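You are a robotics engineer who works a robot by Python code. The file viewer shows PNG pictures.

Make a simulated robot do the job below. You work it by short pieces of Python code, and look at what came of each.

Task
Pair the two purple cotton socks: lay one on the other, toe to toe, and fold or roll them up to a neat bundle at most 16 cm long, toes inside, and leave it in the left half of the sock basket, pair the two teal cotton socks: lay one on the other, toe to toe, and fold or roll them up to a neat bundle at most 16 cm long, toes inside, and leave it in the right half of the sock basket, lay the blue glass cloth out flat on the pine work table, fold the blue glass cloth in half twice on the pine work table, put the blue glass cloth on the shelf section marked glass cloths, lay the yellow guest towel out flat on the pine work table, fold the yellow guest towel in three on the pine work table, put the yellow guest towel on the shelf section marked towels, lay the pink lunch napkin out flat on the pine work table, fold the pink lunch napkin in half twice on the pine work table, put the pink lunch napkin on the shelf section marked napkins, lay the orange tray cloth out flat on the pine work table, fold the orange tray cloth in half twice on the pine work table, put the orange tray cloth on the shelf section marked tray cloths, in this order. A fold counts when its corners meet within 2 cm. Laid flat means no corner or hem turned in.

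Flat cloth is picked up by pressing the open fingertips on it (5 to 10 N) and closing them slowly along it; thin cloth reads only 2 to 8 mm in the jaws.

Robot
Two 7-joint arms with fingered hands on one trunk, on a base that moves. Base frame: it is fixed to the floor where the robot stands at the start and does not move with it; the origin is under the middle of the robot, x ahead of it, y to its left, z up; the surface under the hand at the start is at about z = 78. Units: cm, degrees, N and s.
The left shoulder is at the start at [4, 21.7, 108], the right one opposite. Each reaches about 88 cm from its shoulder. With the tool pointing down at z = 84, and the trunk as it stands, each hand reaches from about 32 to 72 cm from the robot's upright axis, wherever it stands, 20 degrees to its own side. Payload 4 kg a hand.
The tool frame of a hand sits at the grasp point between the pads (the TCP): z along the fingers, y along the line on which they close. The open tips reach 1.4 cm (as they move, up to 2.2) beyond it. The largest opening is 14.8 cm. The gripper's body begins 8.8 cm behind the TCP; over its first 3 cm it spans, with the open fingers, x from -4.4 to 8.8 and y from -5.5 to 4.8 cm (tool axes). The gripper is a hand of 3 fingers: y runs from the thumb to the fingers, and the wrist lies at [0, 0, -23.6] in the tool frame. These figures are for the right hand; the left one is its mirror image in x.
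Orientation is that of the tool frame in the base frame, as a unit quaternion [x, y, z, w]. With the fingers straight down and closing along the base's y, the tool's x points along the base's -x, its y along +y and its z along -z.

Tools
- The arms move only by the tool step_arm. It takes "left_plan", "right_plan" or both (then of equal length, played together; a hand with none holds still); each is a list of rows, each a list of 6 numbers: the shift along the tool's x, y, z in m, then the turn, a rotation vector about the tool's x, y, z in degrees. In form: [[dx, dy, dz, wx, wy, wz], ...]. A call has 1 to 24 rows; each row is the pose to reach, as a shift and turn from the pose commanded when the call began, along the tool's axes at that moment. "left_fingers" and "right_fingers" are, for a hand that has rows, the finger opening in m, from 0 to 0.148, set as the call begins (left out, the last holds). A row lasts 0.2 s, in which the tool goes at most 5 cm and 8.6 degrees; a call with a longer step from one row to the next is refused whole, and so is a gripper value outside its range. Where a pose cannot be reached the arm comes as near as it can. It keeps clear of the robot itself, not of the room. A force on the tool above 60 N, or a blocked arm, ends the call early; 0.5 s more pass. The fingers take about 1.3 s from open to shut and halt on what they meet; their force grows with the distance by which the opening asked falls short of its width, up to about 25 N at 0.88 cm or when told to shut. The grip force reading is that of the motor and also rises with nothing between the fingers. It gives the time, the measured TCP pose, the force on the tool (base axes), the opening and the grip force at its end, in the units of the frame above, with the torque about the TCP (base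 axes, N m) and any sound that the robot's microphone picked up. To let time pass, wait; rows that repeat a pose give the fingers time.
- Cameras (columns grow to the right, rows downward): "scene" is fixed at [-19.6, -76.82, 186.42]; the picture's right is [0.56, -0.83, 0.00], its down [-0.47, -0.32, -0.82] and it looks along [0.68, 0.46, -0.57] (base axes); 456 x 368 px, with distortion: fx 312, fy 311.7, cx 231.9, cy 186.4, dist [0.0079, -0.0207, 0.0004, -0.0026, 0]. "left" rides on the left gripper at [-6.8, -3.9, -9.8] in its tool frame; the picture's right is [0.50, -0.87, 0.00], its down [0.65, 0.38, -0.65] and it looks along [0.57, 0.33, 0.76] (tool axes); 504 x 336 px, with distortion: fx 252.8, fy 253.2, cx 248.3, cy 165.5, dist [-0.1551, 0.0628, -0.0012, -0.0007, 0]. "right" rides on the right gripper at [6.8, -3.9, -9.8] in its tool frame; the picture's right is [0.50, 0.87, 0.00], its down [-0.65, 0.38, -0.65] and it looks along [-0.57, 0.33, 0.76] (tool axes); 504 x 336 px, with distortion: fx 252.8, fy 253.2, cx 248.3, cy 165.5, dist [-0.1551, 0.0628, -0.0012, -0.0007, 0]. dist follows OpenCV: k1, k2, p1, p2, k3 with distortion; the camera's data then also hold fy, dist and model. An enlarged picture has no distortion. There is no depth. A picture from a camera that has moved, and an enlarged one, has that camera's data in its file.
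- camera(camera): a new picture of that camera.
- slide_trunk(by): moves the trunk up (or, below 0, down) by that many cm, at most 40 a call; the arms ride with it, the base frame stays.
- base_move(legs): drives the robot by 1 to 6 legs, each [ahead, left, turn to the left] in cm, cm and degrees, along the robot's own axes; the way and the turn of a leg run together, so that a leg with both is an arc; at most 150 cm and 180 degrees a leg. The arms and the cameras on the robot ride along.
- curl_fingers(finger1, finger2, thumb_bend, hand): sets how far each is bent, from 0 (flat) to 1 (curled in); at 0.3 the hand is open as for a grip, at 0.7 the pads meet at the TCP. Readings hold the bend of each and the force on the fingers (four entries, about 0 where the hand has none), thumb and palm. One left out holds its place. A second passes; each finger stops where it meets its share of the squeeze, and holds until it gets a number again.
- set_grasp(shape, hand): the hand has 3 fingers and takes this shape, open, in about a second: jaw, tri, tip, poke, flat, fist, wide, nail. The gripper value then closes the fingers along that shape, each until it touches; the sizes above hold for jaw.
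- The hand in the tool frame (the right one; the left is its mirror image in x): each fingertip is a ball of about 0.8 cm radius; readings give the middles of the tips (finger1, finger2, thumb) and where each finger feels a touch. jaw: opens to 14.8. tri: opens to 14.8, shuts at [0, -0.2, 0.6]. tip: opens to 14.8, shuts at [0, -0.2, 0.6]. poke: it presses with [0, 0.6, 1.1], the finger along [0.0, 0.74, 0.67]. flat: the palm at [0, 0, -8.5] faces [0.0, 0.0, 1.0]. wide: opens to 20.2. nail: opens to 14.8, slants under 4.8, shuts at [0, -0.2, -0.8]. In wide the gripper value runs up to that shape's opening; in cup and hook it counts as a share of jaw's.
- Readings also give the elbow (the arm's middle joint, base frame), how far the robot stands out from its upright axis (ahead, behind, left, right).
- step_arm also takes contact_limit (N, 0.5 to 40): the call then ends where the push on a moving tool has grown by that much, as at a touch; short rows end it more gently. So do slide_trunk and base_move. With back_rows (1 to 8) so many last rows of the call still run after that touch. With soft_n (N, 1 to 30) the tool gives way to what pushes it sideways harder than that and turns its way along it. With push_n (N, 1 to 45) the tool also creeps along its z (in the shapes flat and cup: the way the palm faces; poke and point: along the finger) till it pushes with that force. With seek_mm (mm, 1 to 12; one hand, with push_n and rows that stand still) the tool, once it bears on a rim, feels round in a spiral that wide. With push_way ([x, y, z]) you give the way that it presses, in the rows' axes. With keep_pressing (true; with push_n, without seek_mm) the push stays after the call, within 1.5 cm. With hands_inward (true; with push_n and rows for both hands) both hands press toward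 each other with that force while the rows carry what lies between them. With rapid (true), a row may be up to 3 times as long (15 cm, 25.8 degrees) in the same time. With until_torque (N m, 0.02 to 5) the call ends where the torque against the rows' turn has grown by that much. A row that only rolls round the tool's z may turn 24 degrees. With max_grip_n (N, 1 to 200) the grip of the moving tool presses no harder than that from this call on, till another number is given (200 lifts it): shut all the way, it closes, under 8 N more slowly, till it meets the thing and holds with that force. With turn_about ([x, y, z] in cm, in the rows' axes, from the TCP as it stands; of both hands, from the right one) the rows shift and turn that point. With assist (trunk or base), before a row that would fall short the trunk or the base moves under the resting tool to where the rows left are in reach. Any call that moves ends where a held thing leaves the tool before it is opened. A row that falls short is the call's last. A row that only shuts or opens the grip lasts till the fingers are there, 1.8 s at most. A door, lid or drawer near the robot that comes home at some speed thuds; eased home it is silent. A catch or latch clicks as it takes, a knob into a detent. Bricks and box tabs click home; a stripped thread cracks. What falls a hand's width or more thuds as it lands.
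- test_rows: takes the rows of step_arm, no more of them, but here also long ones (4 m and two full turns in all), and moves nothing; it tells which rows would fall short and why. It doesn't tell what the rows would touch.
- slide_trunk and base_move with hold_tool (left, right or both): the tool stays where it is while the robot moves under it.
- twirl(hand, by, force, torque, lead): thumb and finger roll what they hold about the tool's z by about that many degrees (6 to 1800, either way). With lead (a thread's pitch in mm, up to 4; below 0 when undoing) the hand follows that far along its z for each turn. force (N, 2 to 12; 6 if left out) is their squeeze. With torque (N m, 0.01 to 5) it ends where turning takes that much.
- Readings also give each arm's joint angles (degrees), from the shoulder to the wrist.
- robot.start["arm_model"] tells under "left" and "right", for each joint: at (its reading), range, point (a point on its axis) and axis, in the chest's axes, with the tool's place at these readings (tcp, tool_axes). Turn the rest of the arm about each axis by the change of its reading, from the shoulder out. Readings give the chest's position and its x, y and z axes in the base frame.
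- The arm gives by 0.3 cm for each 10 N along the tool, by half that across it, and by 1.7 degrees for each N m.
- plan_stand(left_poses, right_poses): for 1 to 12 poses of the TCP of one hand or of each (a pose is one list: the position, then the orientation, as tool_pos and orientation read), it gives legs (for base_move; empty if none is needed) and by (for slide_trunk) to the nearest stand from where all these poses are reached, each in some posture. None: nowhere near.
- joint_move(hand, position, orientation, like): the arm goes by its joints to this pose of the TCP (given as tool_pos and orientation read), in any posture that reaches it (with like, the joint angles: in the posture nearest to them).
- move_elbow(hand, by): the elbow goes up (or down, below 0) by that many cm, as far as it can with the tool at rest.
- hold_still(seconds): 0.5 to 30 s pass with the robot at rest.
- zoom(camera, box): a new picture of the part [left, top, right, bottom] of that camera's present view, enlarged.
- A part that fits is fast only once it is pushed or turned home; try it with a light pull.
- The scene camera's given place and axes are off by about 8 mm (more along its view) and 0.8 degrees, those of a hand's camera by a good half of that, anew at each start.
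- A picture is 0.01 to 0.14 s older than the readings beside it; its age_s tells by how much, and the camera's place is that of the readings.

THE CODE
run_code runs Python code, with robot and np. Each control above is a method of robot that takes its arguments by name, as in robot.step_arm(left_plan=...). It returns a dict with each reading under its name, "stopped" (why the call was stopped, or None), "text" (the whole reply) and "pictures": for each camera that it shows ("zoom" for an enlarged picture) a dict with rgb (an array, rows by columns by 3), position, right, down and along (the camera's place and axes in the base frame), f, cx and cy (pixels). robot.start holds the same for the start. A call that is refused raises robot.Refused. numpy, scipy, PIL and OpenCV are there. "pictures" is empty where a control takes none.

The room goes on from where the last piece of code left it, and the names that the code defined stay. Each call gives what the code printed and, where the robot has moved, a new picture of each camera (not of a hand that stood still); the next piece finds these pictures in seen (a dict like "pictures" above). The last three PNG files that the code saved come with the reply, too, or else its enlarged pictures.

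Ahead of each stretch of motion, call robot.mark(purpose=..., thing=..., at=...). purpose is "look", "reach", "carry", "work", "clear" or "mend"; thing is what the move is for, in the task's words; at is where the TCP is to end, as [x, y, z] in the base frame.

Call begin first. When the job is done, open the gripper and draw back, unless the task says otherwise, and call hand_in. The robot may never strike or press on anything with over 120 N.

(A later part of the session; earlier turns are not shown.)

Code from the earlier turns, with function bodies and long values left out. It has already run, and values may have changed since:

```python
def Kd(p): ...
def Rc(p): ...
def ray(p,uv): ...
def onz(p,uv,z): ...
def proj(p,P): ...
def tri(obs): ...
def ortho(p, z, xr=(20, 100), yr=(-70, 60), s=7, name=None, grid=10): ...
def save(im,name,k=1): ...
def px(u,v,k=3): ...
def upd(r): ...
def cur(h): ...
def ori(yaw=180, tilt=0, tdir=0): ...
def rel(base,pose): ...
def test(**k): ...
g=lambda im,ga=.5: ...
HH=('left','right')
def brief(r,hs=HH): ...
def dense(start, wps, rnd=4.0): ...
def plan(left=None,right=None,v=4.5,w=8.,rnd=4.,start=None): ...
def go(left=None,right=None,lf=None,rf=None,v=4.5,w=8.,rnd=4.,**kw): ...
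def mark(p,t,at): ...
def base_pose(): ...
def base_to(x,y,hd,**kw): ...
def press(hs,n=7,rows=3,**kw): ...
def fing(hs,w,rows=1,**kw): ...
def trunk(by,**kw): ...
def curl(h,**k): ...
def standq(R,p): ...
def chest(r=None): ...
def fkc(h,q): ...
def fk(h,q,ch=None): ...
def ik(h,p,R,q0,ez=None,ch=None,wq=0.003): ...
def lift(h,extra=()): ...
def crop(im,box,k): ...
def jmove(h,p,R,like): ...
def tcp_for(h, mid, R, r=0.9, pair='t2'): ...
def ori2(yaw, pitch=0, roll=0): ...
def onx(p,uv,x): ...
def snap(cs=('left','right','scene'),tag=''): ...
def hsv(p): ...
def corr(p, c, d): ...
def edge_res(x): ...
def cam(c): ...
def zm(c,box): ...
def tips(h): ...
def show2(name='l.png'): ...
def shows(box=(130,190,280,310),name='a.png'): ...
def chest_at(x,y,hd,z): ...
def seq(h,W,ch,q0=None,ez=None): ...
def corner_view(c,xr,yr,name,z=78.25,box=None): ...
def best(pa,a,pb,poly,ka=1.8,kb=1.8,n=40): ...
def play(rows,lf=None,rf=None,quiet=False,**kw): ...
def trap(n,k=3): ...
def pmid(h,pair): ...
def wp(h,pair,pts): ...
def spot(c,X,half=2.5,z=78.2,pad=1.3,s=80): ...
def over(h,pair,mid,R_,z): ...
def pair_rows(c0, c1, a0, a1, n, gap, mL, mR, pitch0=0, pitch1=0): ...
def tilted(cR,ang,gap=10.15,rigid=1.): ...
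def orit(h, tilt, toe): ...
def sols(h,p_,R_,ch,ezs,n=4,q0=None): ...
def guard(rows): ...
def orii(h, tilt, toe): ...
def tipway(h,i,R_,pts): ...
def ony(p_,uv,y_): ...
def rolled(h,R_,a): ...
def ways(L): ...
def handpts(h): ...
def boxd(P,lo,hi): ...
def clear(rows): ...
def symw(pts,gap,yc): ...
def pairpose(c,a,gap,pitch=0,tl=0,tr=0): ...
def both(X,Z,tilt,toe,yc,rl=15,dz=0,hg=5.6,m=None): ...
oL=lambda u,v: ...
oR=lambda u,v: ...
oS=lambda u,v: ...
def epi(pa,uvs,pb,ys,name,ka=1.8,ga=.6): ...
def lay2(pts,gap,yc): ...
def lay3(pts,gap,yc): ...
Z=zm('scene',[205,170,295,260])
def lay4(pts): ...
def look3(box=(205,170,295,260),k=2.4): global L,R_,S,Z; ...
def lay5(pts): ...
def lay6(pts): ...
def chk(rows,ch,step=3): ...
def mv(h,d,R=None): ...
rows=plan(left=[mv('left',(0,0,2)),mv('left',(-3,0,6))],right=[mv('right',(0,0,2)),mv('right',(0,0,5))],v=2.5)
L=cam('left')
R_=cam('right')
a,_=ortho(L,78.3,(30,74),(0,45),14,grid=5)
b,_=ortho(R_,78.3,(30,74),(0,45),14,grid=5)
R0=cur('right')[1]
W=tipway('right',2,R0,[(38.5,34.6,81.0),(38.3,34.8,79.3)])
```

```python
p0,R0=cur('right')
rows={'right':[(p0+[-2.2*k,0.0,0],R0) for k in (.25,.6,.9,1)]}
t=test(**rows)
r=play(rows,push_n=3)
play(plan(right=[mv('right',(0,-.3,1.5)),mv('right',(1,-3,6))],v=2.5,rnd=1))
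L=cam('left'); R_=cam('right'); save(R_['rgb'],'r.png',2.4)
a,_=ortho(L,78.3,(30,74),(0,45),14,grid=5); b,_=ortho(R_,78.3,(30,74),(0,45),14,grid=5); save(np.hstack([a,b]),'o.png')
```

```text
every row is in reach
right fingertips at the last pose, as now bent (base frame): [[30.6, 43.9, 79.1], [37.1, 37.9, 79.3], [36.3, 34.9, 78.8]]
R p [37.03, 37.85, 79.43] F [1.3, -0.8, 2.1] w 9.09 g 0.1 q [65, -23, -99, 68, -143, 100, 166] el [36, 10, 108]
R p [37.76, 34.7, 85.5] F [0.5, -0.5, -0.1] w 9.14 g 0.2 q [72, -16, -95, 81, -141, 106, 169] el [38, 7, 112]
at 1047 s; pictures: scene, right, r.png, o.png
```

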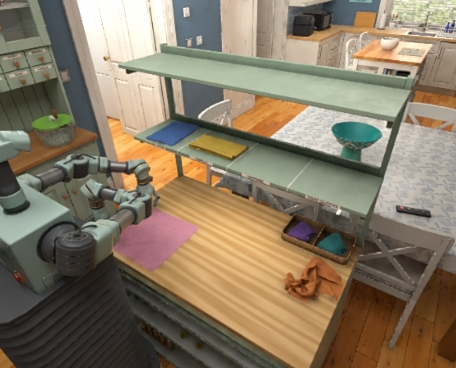

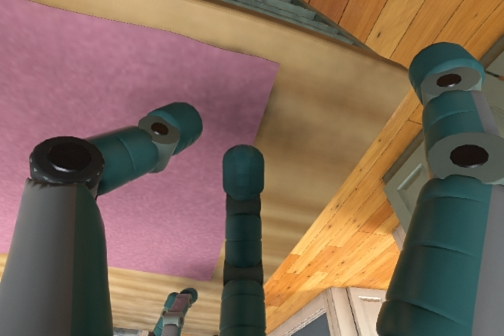

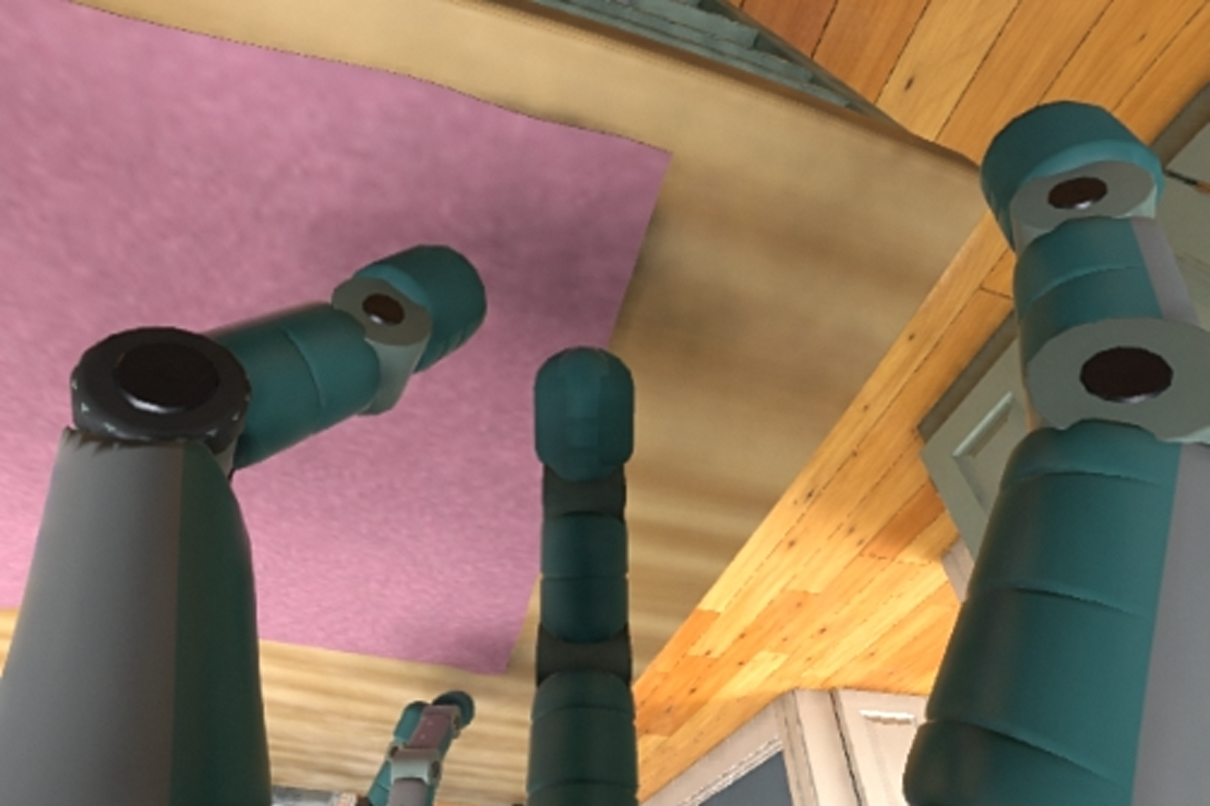

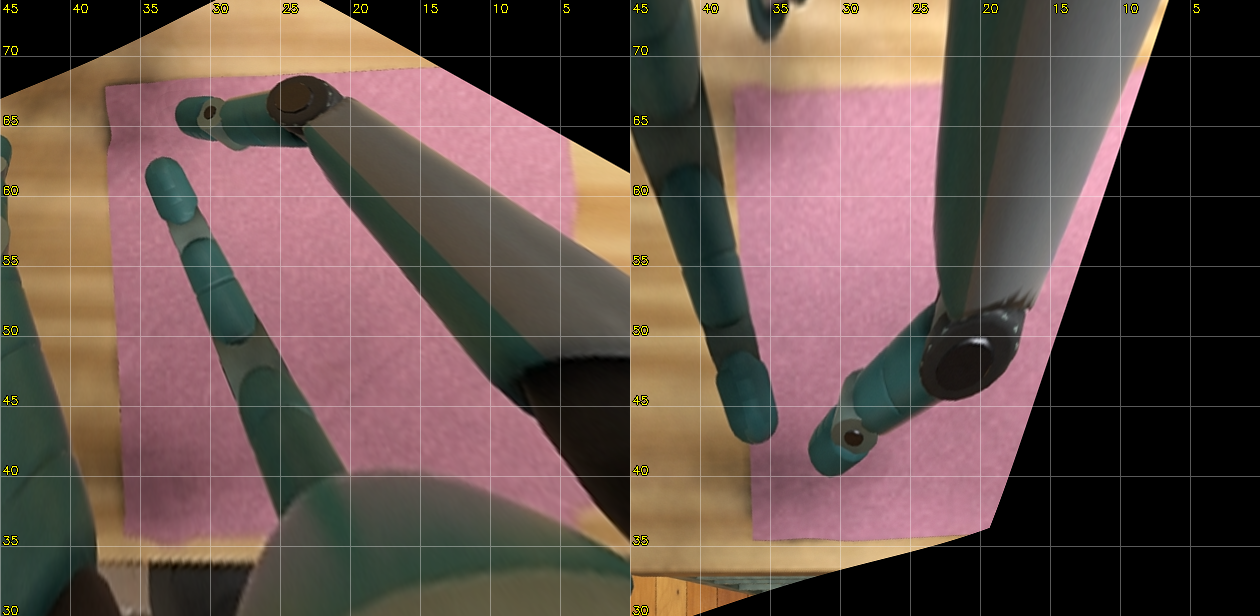

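```python
mark('reach','pink lunch napkin',(52,5,86))
rows=plan(left=[mv('left',(-2,0,4)),(np.array([52.5,34,88.]),ori(150))],right=[(np.array([42,22,89.]),ori(130)),(np.array([52,6,88.]),ori(210))],v=4,w=8)
t=test(**rows)
if 'every row' in t['text']:
    play(rows)
    curl('left',finger2=.575,thumb_bend=.575); curl('right',finger2=.575,thumb_bend=.575)
    S=zm('scene',[100,180,220,290]); L=cam('left'); R_=cam('right')
    save(np.hstack([ortho(p,78.2,(30,74),(-2,44),12,grid=5)[0] for p in (L,R_,S)]),'o.png')
```

```text
every row is in reach
left fingertips at the last pose, as now bent (base frame): [[52.5, 42.8, 87.6], [52.4, 34.0, 87.8], [55.1, 32.5, 87.3]]
right fingertips at the last pose, as now bent (base frame): [[52.2, -2.7, 87.6], [52.1, 6.1, 87.8], [54.8, 7.6, 87.3]]
L p [52.37, 34.03, 87.88] F [-0.1, 0.5, 1.0] w 9.14 g 0.1 q [85, 37, -102, 99, -124, 90, 6] el [37, 56, 119]
R p [52.13, 6.03, 87.97] F [0.0, -0.5, -0.3] w 9.14 g 0.1 q [92, 22, -113, 95, -112, 80, 20] el [41, -18, 122]
left bend [0.25, 0.59, 0.57] tips [[-7.6, 4.4, 0.26], [2.47, 1.41, 0.65], [-0.02, -3.15, 0.57]] w 9.3 g 0.0 ff [0.1, 0.0, 0.0, 0.0, 0.0, 0.1] F [-0.5, -0.4, -0.1] None
right bend [0.25, 0.58, 0.57] tips [[7.63, 4.4, 0.3], [-2.59, 1.56, 0.6], [0.04, -3.2, 0.63]] w 9.25 g 0.1 ff [0.0, 0.1, 0.0, 0.0, 0.0, 0.1] F [1.0, 0.6, 0.4] None
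at 1055 s; pictures: scene, right, left, o.png
```

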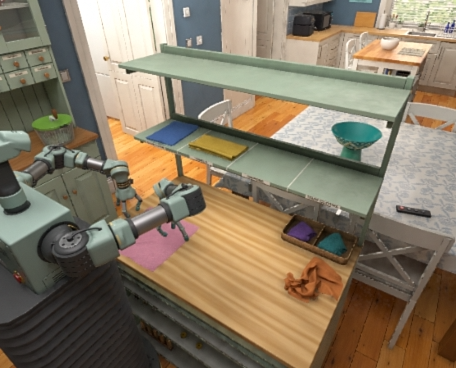

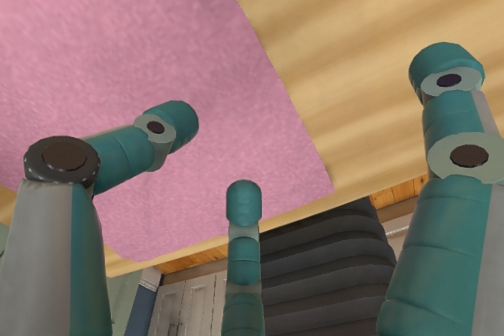

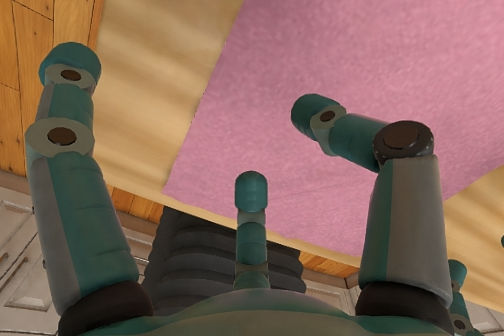

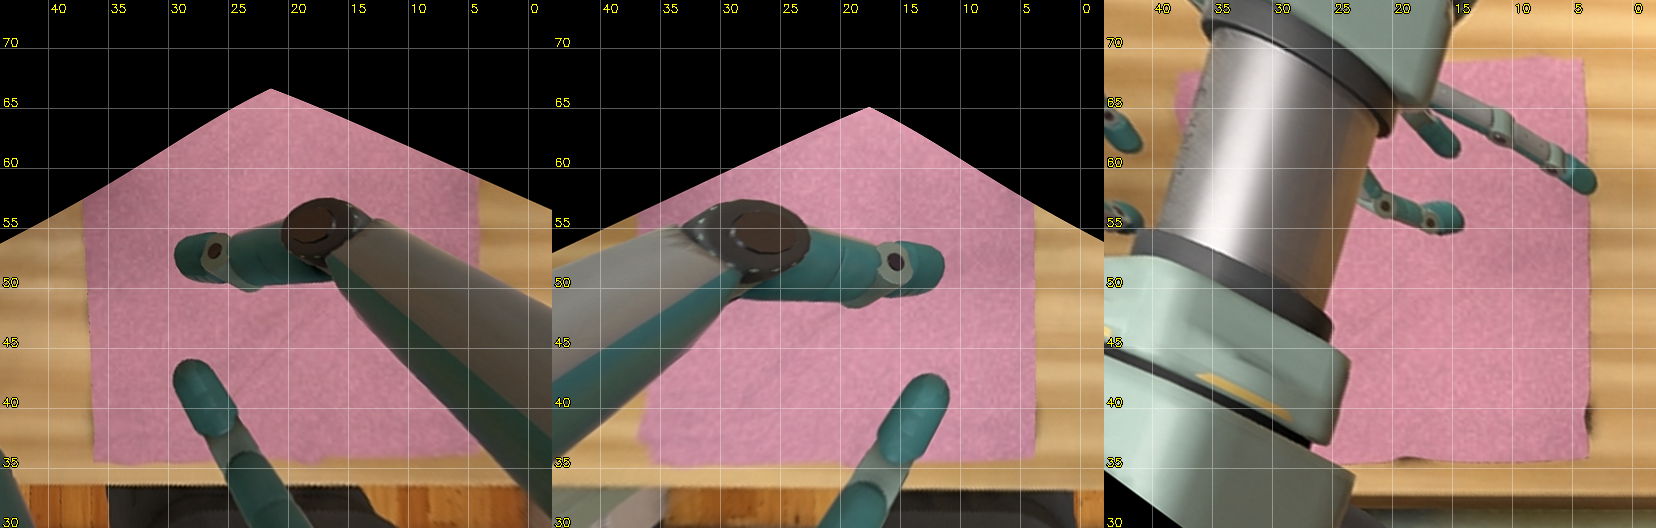

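```python
mark('reach','pink lunch napkin',(52,34.8,79.5))
go(left=[(over('left','t2',(52.0,34.8),ori(150),80.1),ori(150))],right=[(over('right','t2',(52.35,5.8),ori(210),82),ori(210))],v=3)
r=press('left',8,5); print(tips('left').round(1))
mark('work','pink lunch napkin',(52,34.8,79.5))
curl('left',finger2=.745,thumb_bend=.745)
S=zm('scene',[100,180,220,290]); L=cam('left'); R_=cam('right')
save(np.hstack([ortho(p,78.2,(30,74),(-2,44),12,grid=5)[0] for p in (L,R_,S)]),'o.png')
```

```text
L p [52.03, 36.29, 80.2] F [0.0, -0.1, -0.2] w 9.29 g 0.1 q [77, 38, -103, 93, -126, 82, 5] el [36, 57, 114]
R p [52.34, 4.33, 81.88] F [-0.2, 0.2, -0.4] w 9.24 g 0.0 q [86, 22, -115, 91, -116, 75, 20] el [41, -18, 119]
L p [52.18, 36.2, 79.54] F [-1.1, 0.1, 8.8] w 9.23 g 0.1 q [76, 38, -103, 92, -126, 81, 5] el [36, 57, 114]
[[52.2 45.  79.2]
 [49.4 34.6 79. ]
 [54.9 34.6 79. ]]
left bend [0.25, 0.68, 0.71] tips [[-7.6, 4.4, 0.26], [1.13, 0.65, 0.41], [0.03, -0.39, 0.3]] w 7.54 g 0.3 ff [0.1, 0.0, 0.0, 0.0, 0.0, 0.0] F [0.1, -1.4, 5.2] None
at 1059 s; pictures: scene, right, left, o.png
```

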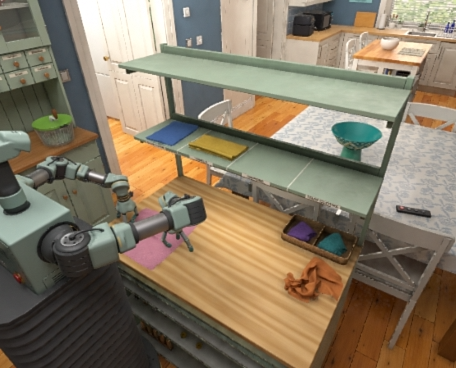

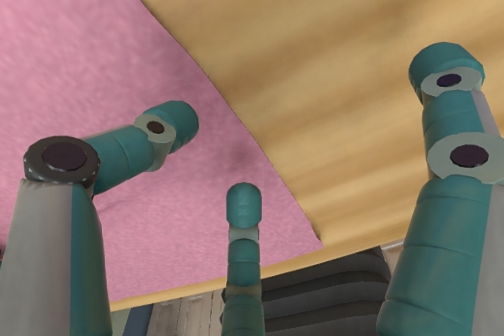

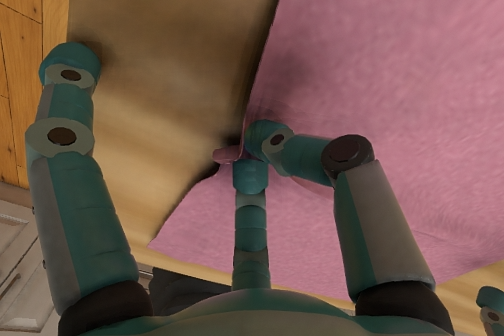

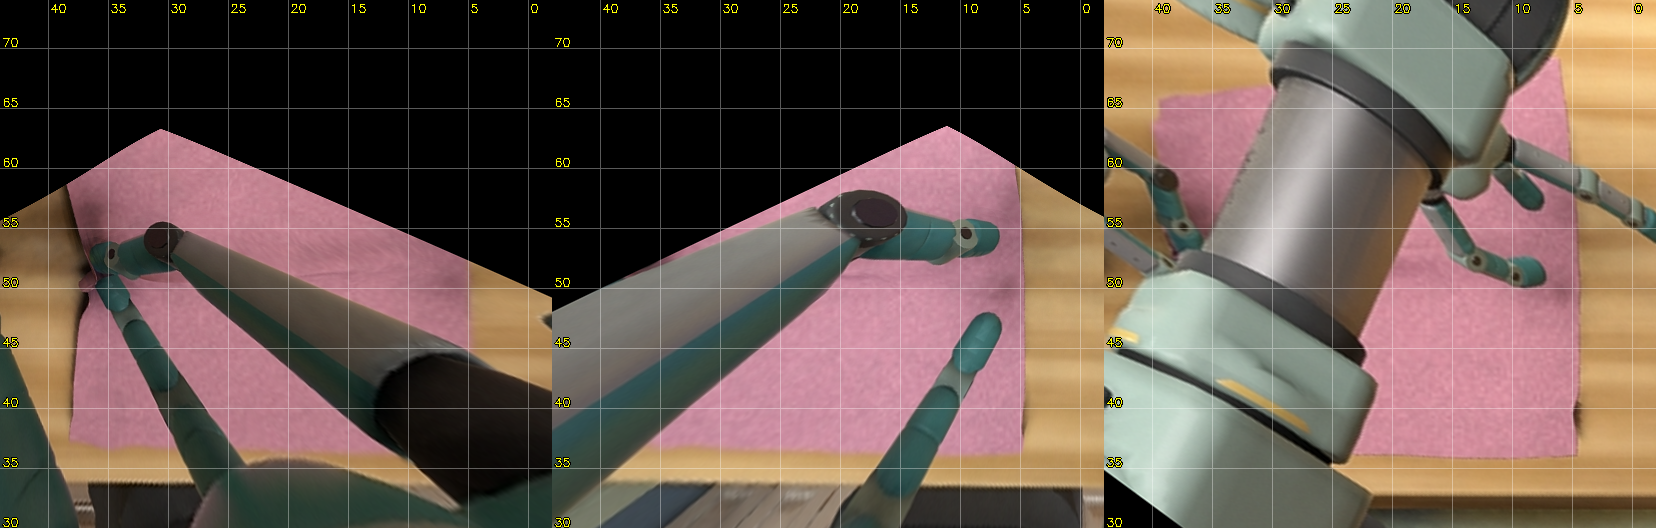

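```python
mark('reach','pink lunch napkin',(52.6,5.4,79.5))
go(right=[(over('right','t2',(52.6,6.9),ori(210),80.1),ori(210))],v=2)
r=press('right',8,5); print(tips('right').round(1))
mark('work','pink lunch napkin',(52.6,5.4,79.5))
go(left=[mv('left',(0,-1.3,.8))],v=1)
curl('right',finger2=.745,thumb_bend=.745)
S=zm('scene',[100,180,220,290]); L=cam('left'); R_=cam('right')
save(np.hstack([ortho(p,78.2,(30,74),(-2,44),12,grid=5)[0] for p in (L,R_,S)]),'o.png')
for h in HH: print(h,(cur(h)[0]+cur(h)[1].apply(pmid(h,'t2'))).round(2))
```

```text
R p [52.47, 5.14, 80.05] F [0.4, 1.1, 1.0] w 9.24 g 0.0 q [84, 20, -115, 88, -116, 74, 20] el [41, -17, 117]
R p [52.39, 5.24, 79.52] F [-1.9, -0.7, 9.6] w 9.22 g 0.0 q [83, 20, -115, 87, -116, 73, 20] el [40, -17, 117]
[[52.3 -3.6 79.2]
 [49.6  6.8 79. ]
 [55.2  6.8 78.9]]
L p [52.01, 35.15, 79.92] F [-0.5, 0.5, -0.4] w 7.55 g 0.1 q [76, 36, -103, 92, -126, 82, 6] el [36, 56, 114]
right bend [0.25, 0.68, 0.69] tips [[7.63, 4.4, 0.3], [-1.05, 0.67, 0.41], [0.05, -0.48, 0.24]] w 7.54 g 0.1 ff [0.0, 0.1, 0.1, 0.0, 0.0, 0.0] F [0.7, 0.4, 5.6] None
left [51.65 34.8  79.47]
right [52.23  5.71 79.07]
at 1064 s; pictures: scene, right, left, o.png
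```

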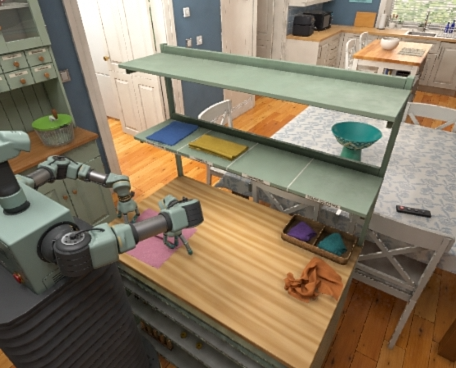

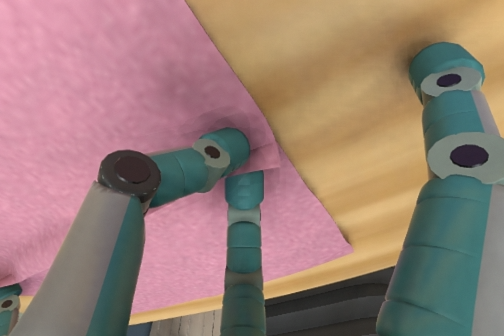

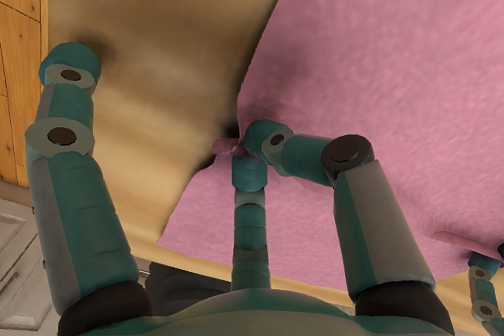

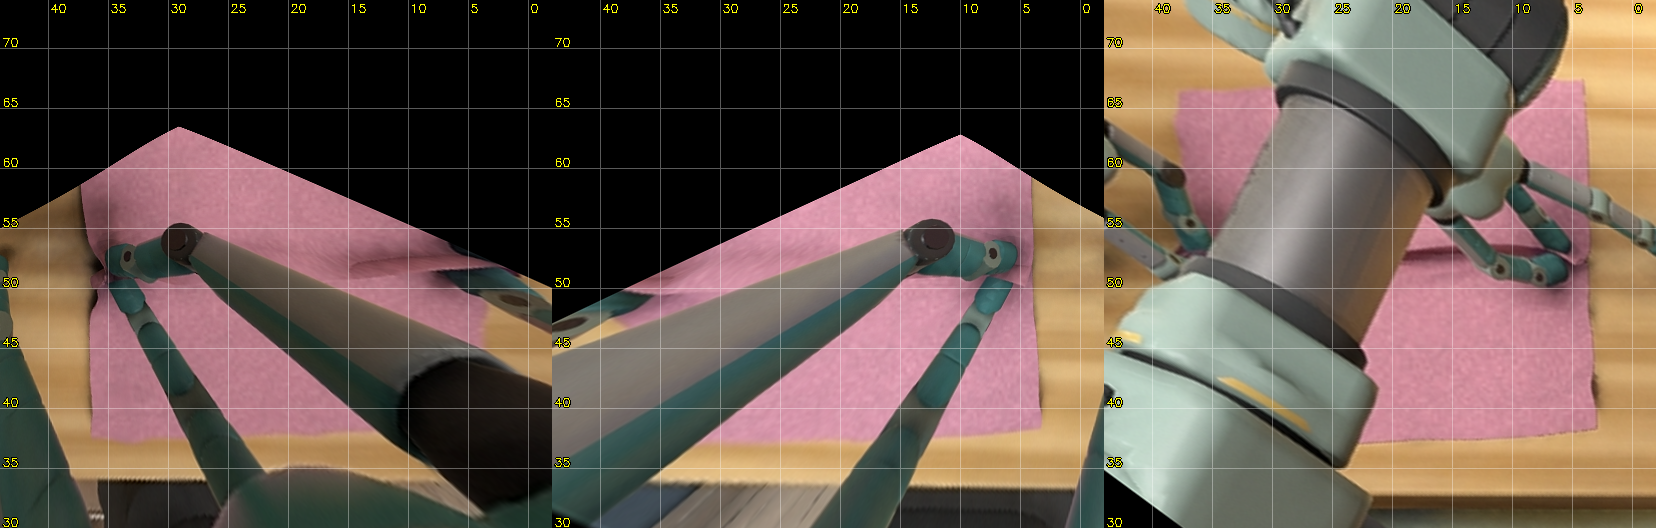

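```python
mark('work','pink lunch napkin',(58,20,96))
W=symw([(52,81,0),(52.5,87,0),(55,93,3),(58,96,6)],29.1,20.2)
rows=plan(**W,v=2.6,rnd=3); clear(rows); t=test(**rows)
play(rows)
look3((100,170,220,280))
```

```text
left table [1.4, 3.6, 5.9, 8.2, 10.4, 12.5, 14.5, 16.1, 16.9]
right table [1.4, 3.7, 6.0, 8.3, 10.5, 12.6, 14.5, 16.2, 16.9]
every row is in reach
left fingertips at the last pose, as now bent (base frame): [[58.4, 43.6, 96.2], [57.3, 34.3, 95.9], [58.7, 34.6, 96.2]]
right fingertips at the last pose, as now bent (base frame): [[58.3, -3.6, 95.8], [57.2, 5.8, 95.5], [58.7, 5.5, 95.8]]
L p [58.44, 34.86, 96.33] F [-0.5, 0.4, -0.6] w 7.51 g 0.0 q [94, 36, -100, 92, -121, 94, -2] el [38, 55, 124]
R p [58.16, 5.22, 96.03] F [0.7, -0.5, -0.8] w 7.55 g 0.1 q [100, 22, -111, 88, -110, 84, 11] el [41, -17, 128]
at 1067 s; pictures: scene, right, left, z.png, l.png, r.png
```

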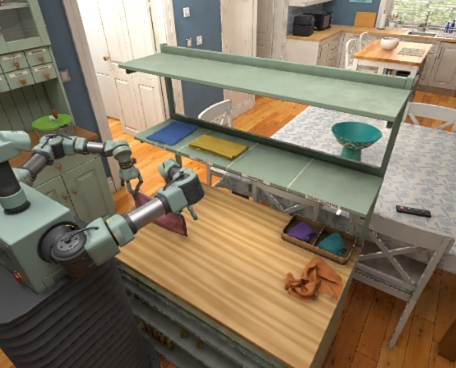

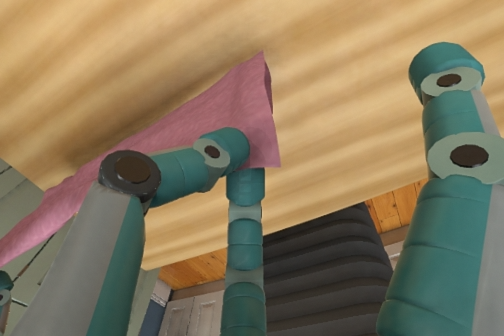

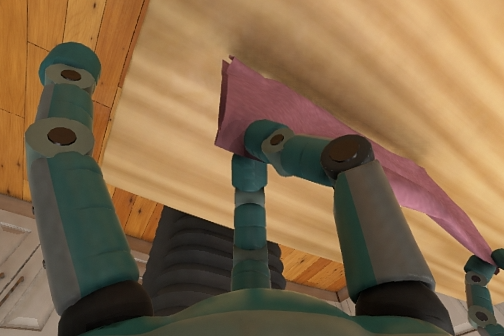

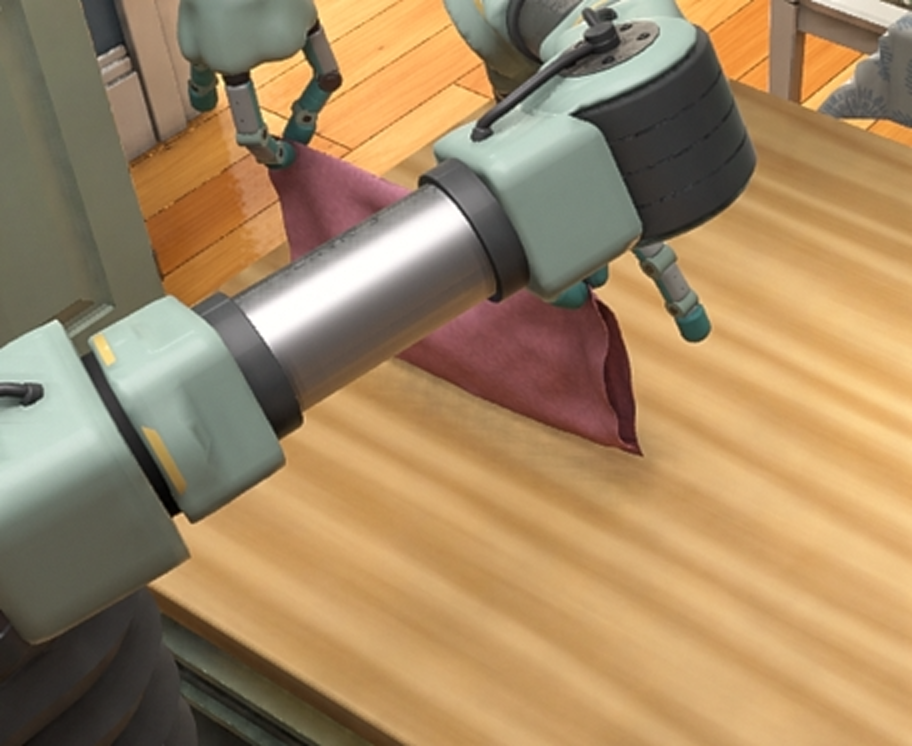

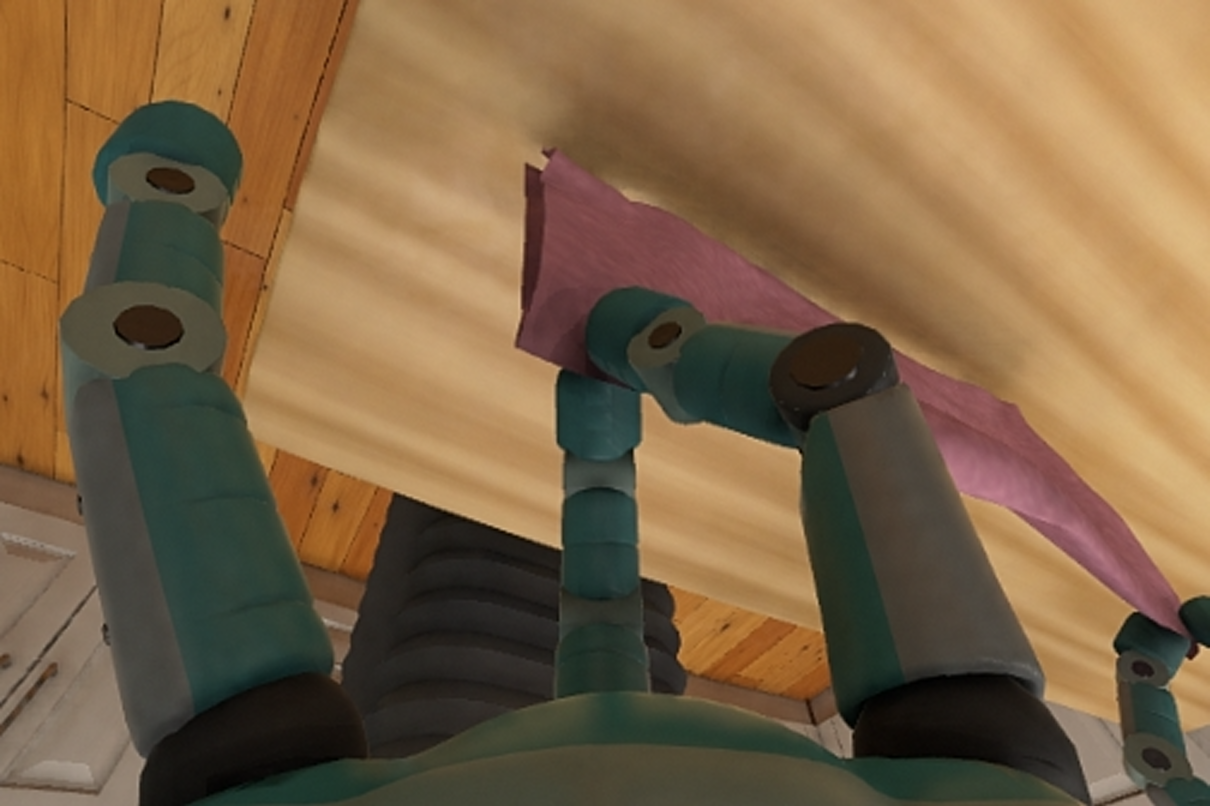

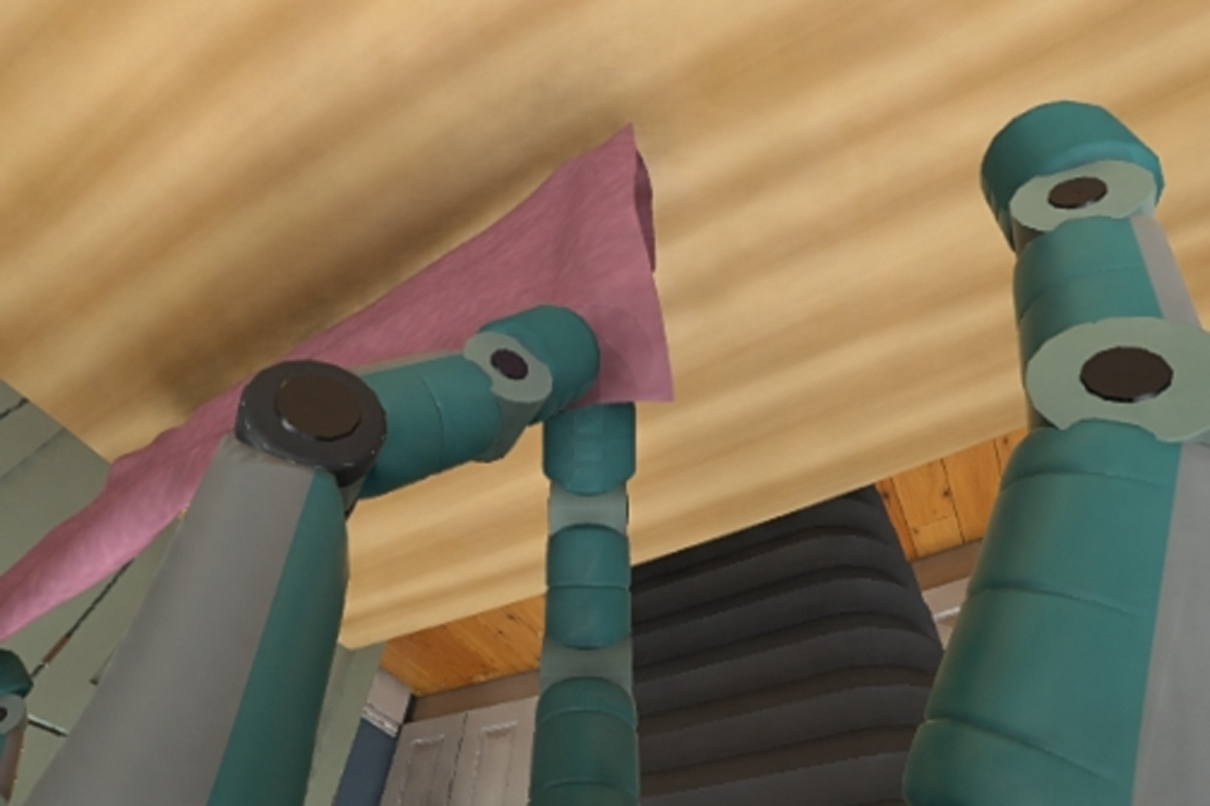

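```python
mark('work','pink lunch napkin',(42,20,81))
W=symw([(55.3,93.6,8),(50.8,90.2,11),(45.5,85,15),(42.2,80.9,17)],29.1,20.2)
rows=plan(**W,v=2.2,rnd=3); clear(rows); t=test(**rows)
if 'every row' in t['text']:
    play(rows)
    look3((100,190,210,290))
    save(np.hstack([ortho(p,78.4,(30,66),(-2,44),12,grid=5)[0] for p in (L,R_,Z)]),'z.png')
```

```text
left table [16.0, 14.6, 13.2, 11.9, 10.5, 8.9, 7.4, 5.8, 4.1, 2.4, 1.6]
right table [15.9, 14.7, 13.4, 12.0, 10.6, 9.1, 7.5, 5.9, 4.2, 2.5, 1.8]
every row is in reach
left fingertips at the last pose, as now bent (base frame): [[42.5, 43.9, 81.2], [41.5, 34.6, 80.7], [42.8, 34.9, 81.3]]
right fingertips at the last pose, as now bent (base frame): [[42.6, -3.5, 81.1], [41.7, 5.7, 80.6], [43.0, 5.5, 81.1]]
L p [42.49, 35.15, 81.4] F [-0.2, 1.3, 0.2] w 7.49 g 0.1 q [73, 47, -109, 129, -164, 89, 37] el [32, 61, 113]
R p [42.36, 5.17, 81.29] F [0.9, -0.6, -0.3] w 7.54 g 0.0 q [85, 24, -124, 125, -158, 84, 61] el [40, -19, 117]
at 1070 s; pictures: scene, right, left, l.png, r.png, z.png
```

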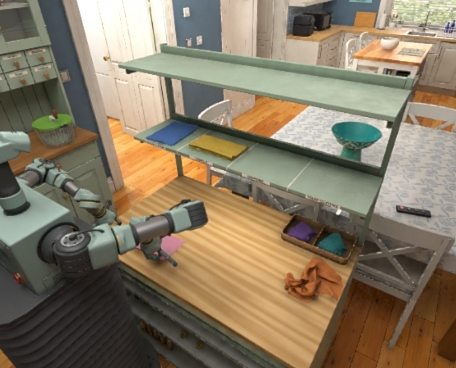

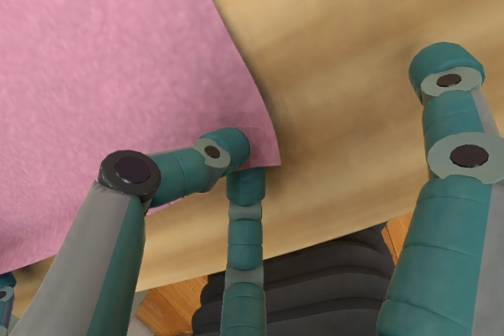

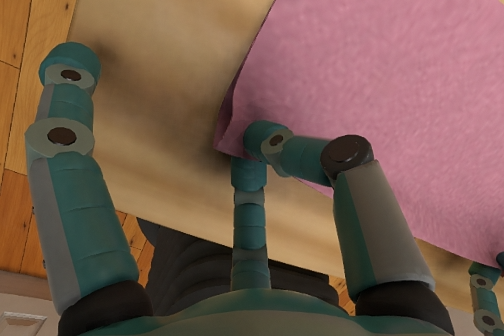

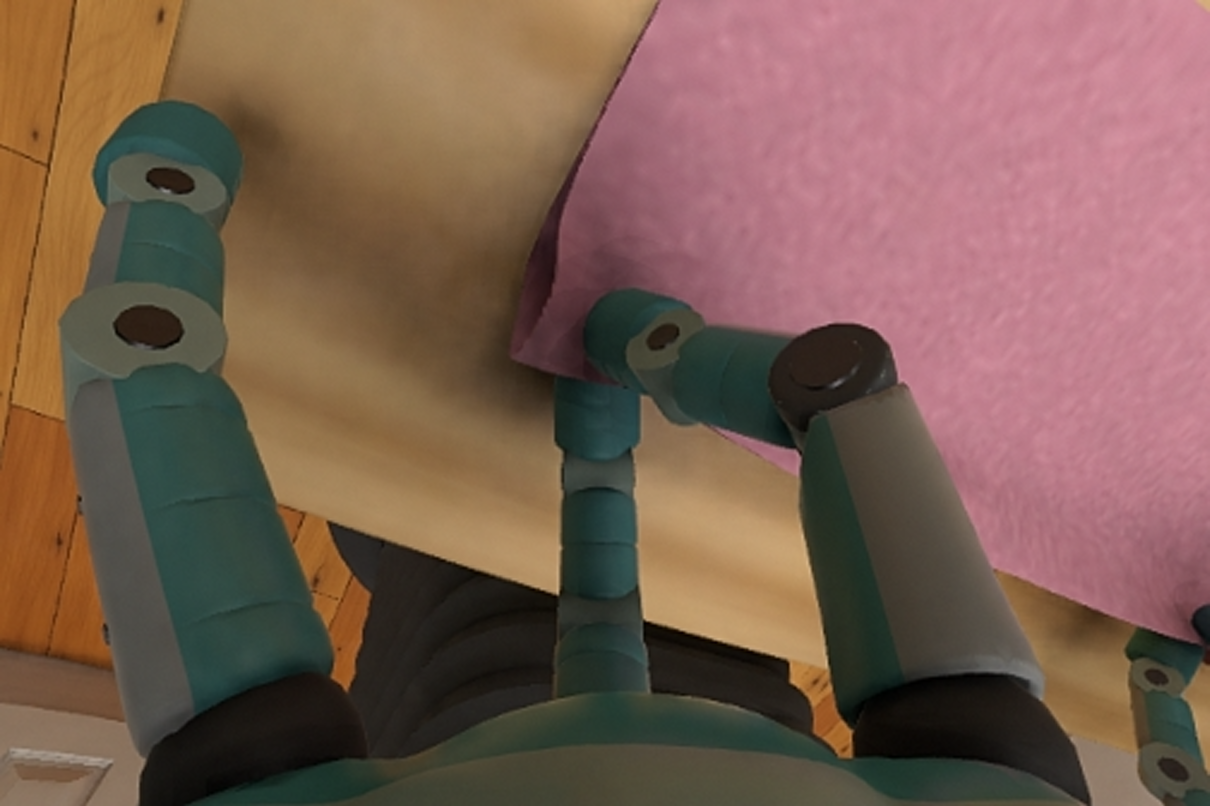

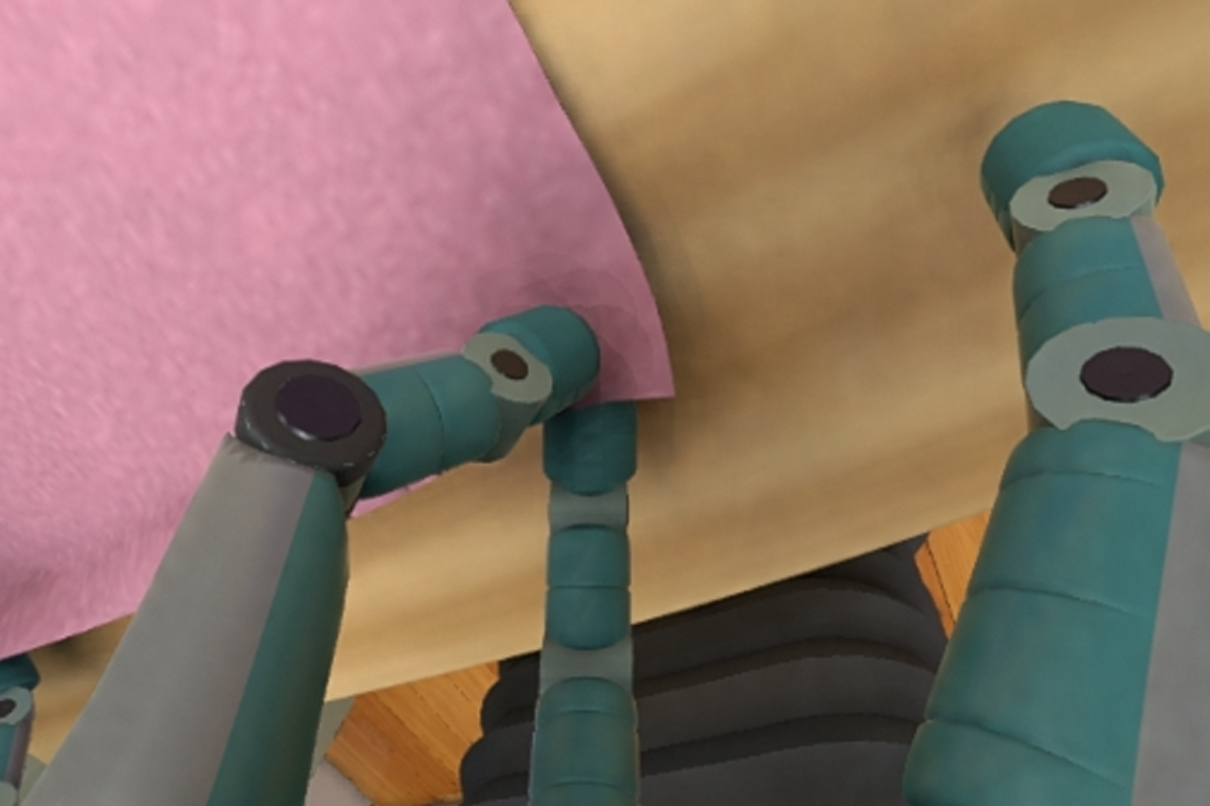

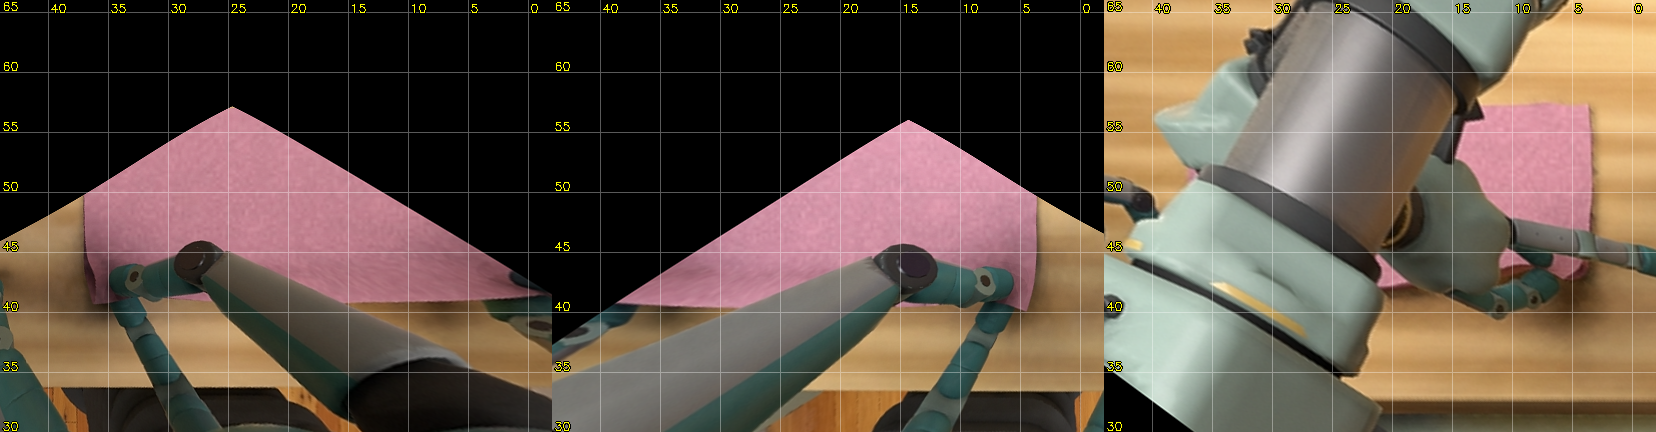

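```python
mark('clear','pink lunch napkin',(44,20,88))
curl('left',finger2=.575); curl('right',finger2=.575)
rows=plan(left=[mv('left',(0.5,0,2.5)),(np.array([50,31,89.]),ori2(115,6)),(np.array([58.5,21,89.]),ori(60))],
          right=[mv('right',(0.5,0,2.5)),(np.array([42.5,9,88.]),ori2(175,6)),(np.array([41,19,89.]),ori(120))],v=3.5,w=8,rnd=2.5)
clear(rows); t=test(**rows)
if 'every row' in t['text']:
    mark('reach','pink lunch napkin',(41,19,89))
    r=play(rows)
    look3((100,190,210,290))
    save(np.hstack([ortho(p,78.4,(30,66),(-2,44),12,grid=5)[0] for p in (L,R_,Z)]),'z.png')
```

```text
left bend [0.25, 0.58, 0.74] tips [[-7.6, 4.4, 0.26], [2.66, 1.49, 0.59], [-0.04, -0.08, 0.24]] w 7.36 g 0.0 ff [0.0, 0.1, 0.0, 0.0, 0.0, 0.1] F [-0.4, -0.5, -0.2] None
right bend [0.25, 0.57, 0.73] tips [[7.63, 4.4, 0.3], [-2.74, 1.48, 0.67], [0.01, -0.06, 0.17]] w 7.33 g 0.1 ff [0.1, 0.1, 0.0, 0.0, 0.1, 0.0] F [1.1, 0.0, -0.2] None
left table [2.9, 4.4, 5.6, 6.7, 7.8, 8.8, 9.2, 9.3, 9.3, 9.4, 9.4, 9.4, 9.5, 9.5]
right table [2.7, 4.2, 5.2, 6.2, 7.1, 7.8, 8.3, 8.6, 8.8, 8.9, 9.1, 9.2, 9.4, 9.4]
every row is in reach
left fingertips at the last pose, as now bent (base frame): [[67.1, 20.9, 88.8], [56.8, 23.6, 88.5], [58.3, 20.8, 88.9]]
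right fingertips at the last pose, as now bent (base frame): [[32.3, 19.0, 88.8], [42.7, 21.7, 88.6], [41.2, 18.9, 89.0]]
L p [58.16, 20.92, 89.18] F [-0.1, -0.2, 0.5] w 7.36 g 0.0 q [92, 13, -112, 75, -106, 82, -84] el [43, 42, 122]
R p [41.07, 18.96, 89.21] F [0.2, 0.1, 0.4] w 7.33 g 0.0 q [77, 8, -92, 107, -139, 110, 123] el [42, -9, 114]
at 1077 s; pictures: scene, right, left, l.png, r.png, z.png
```

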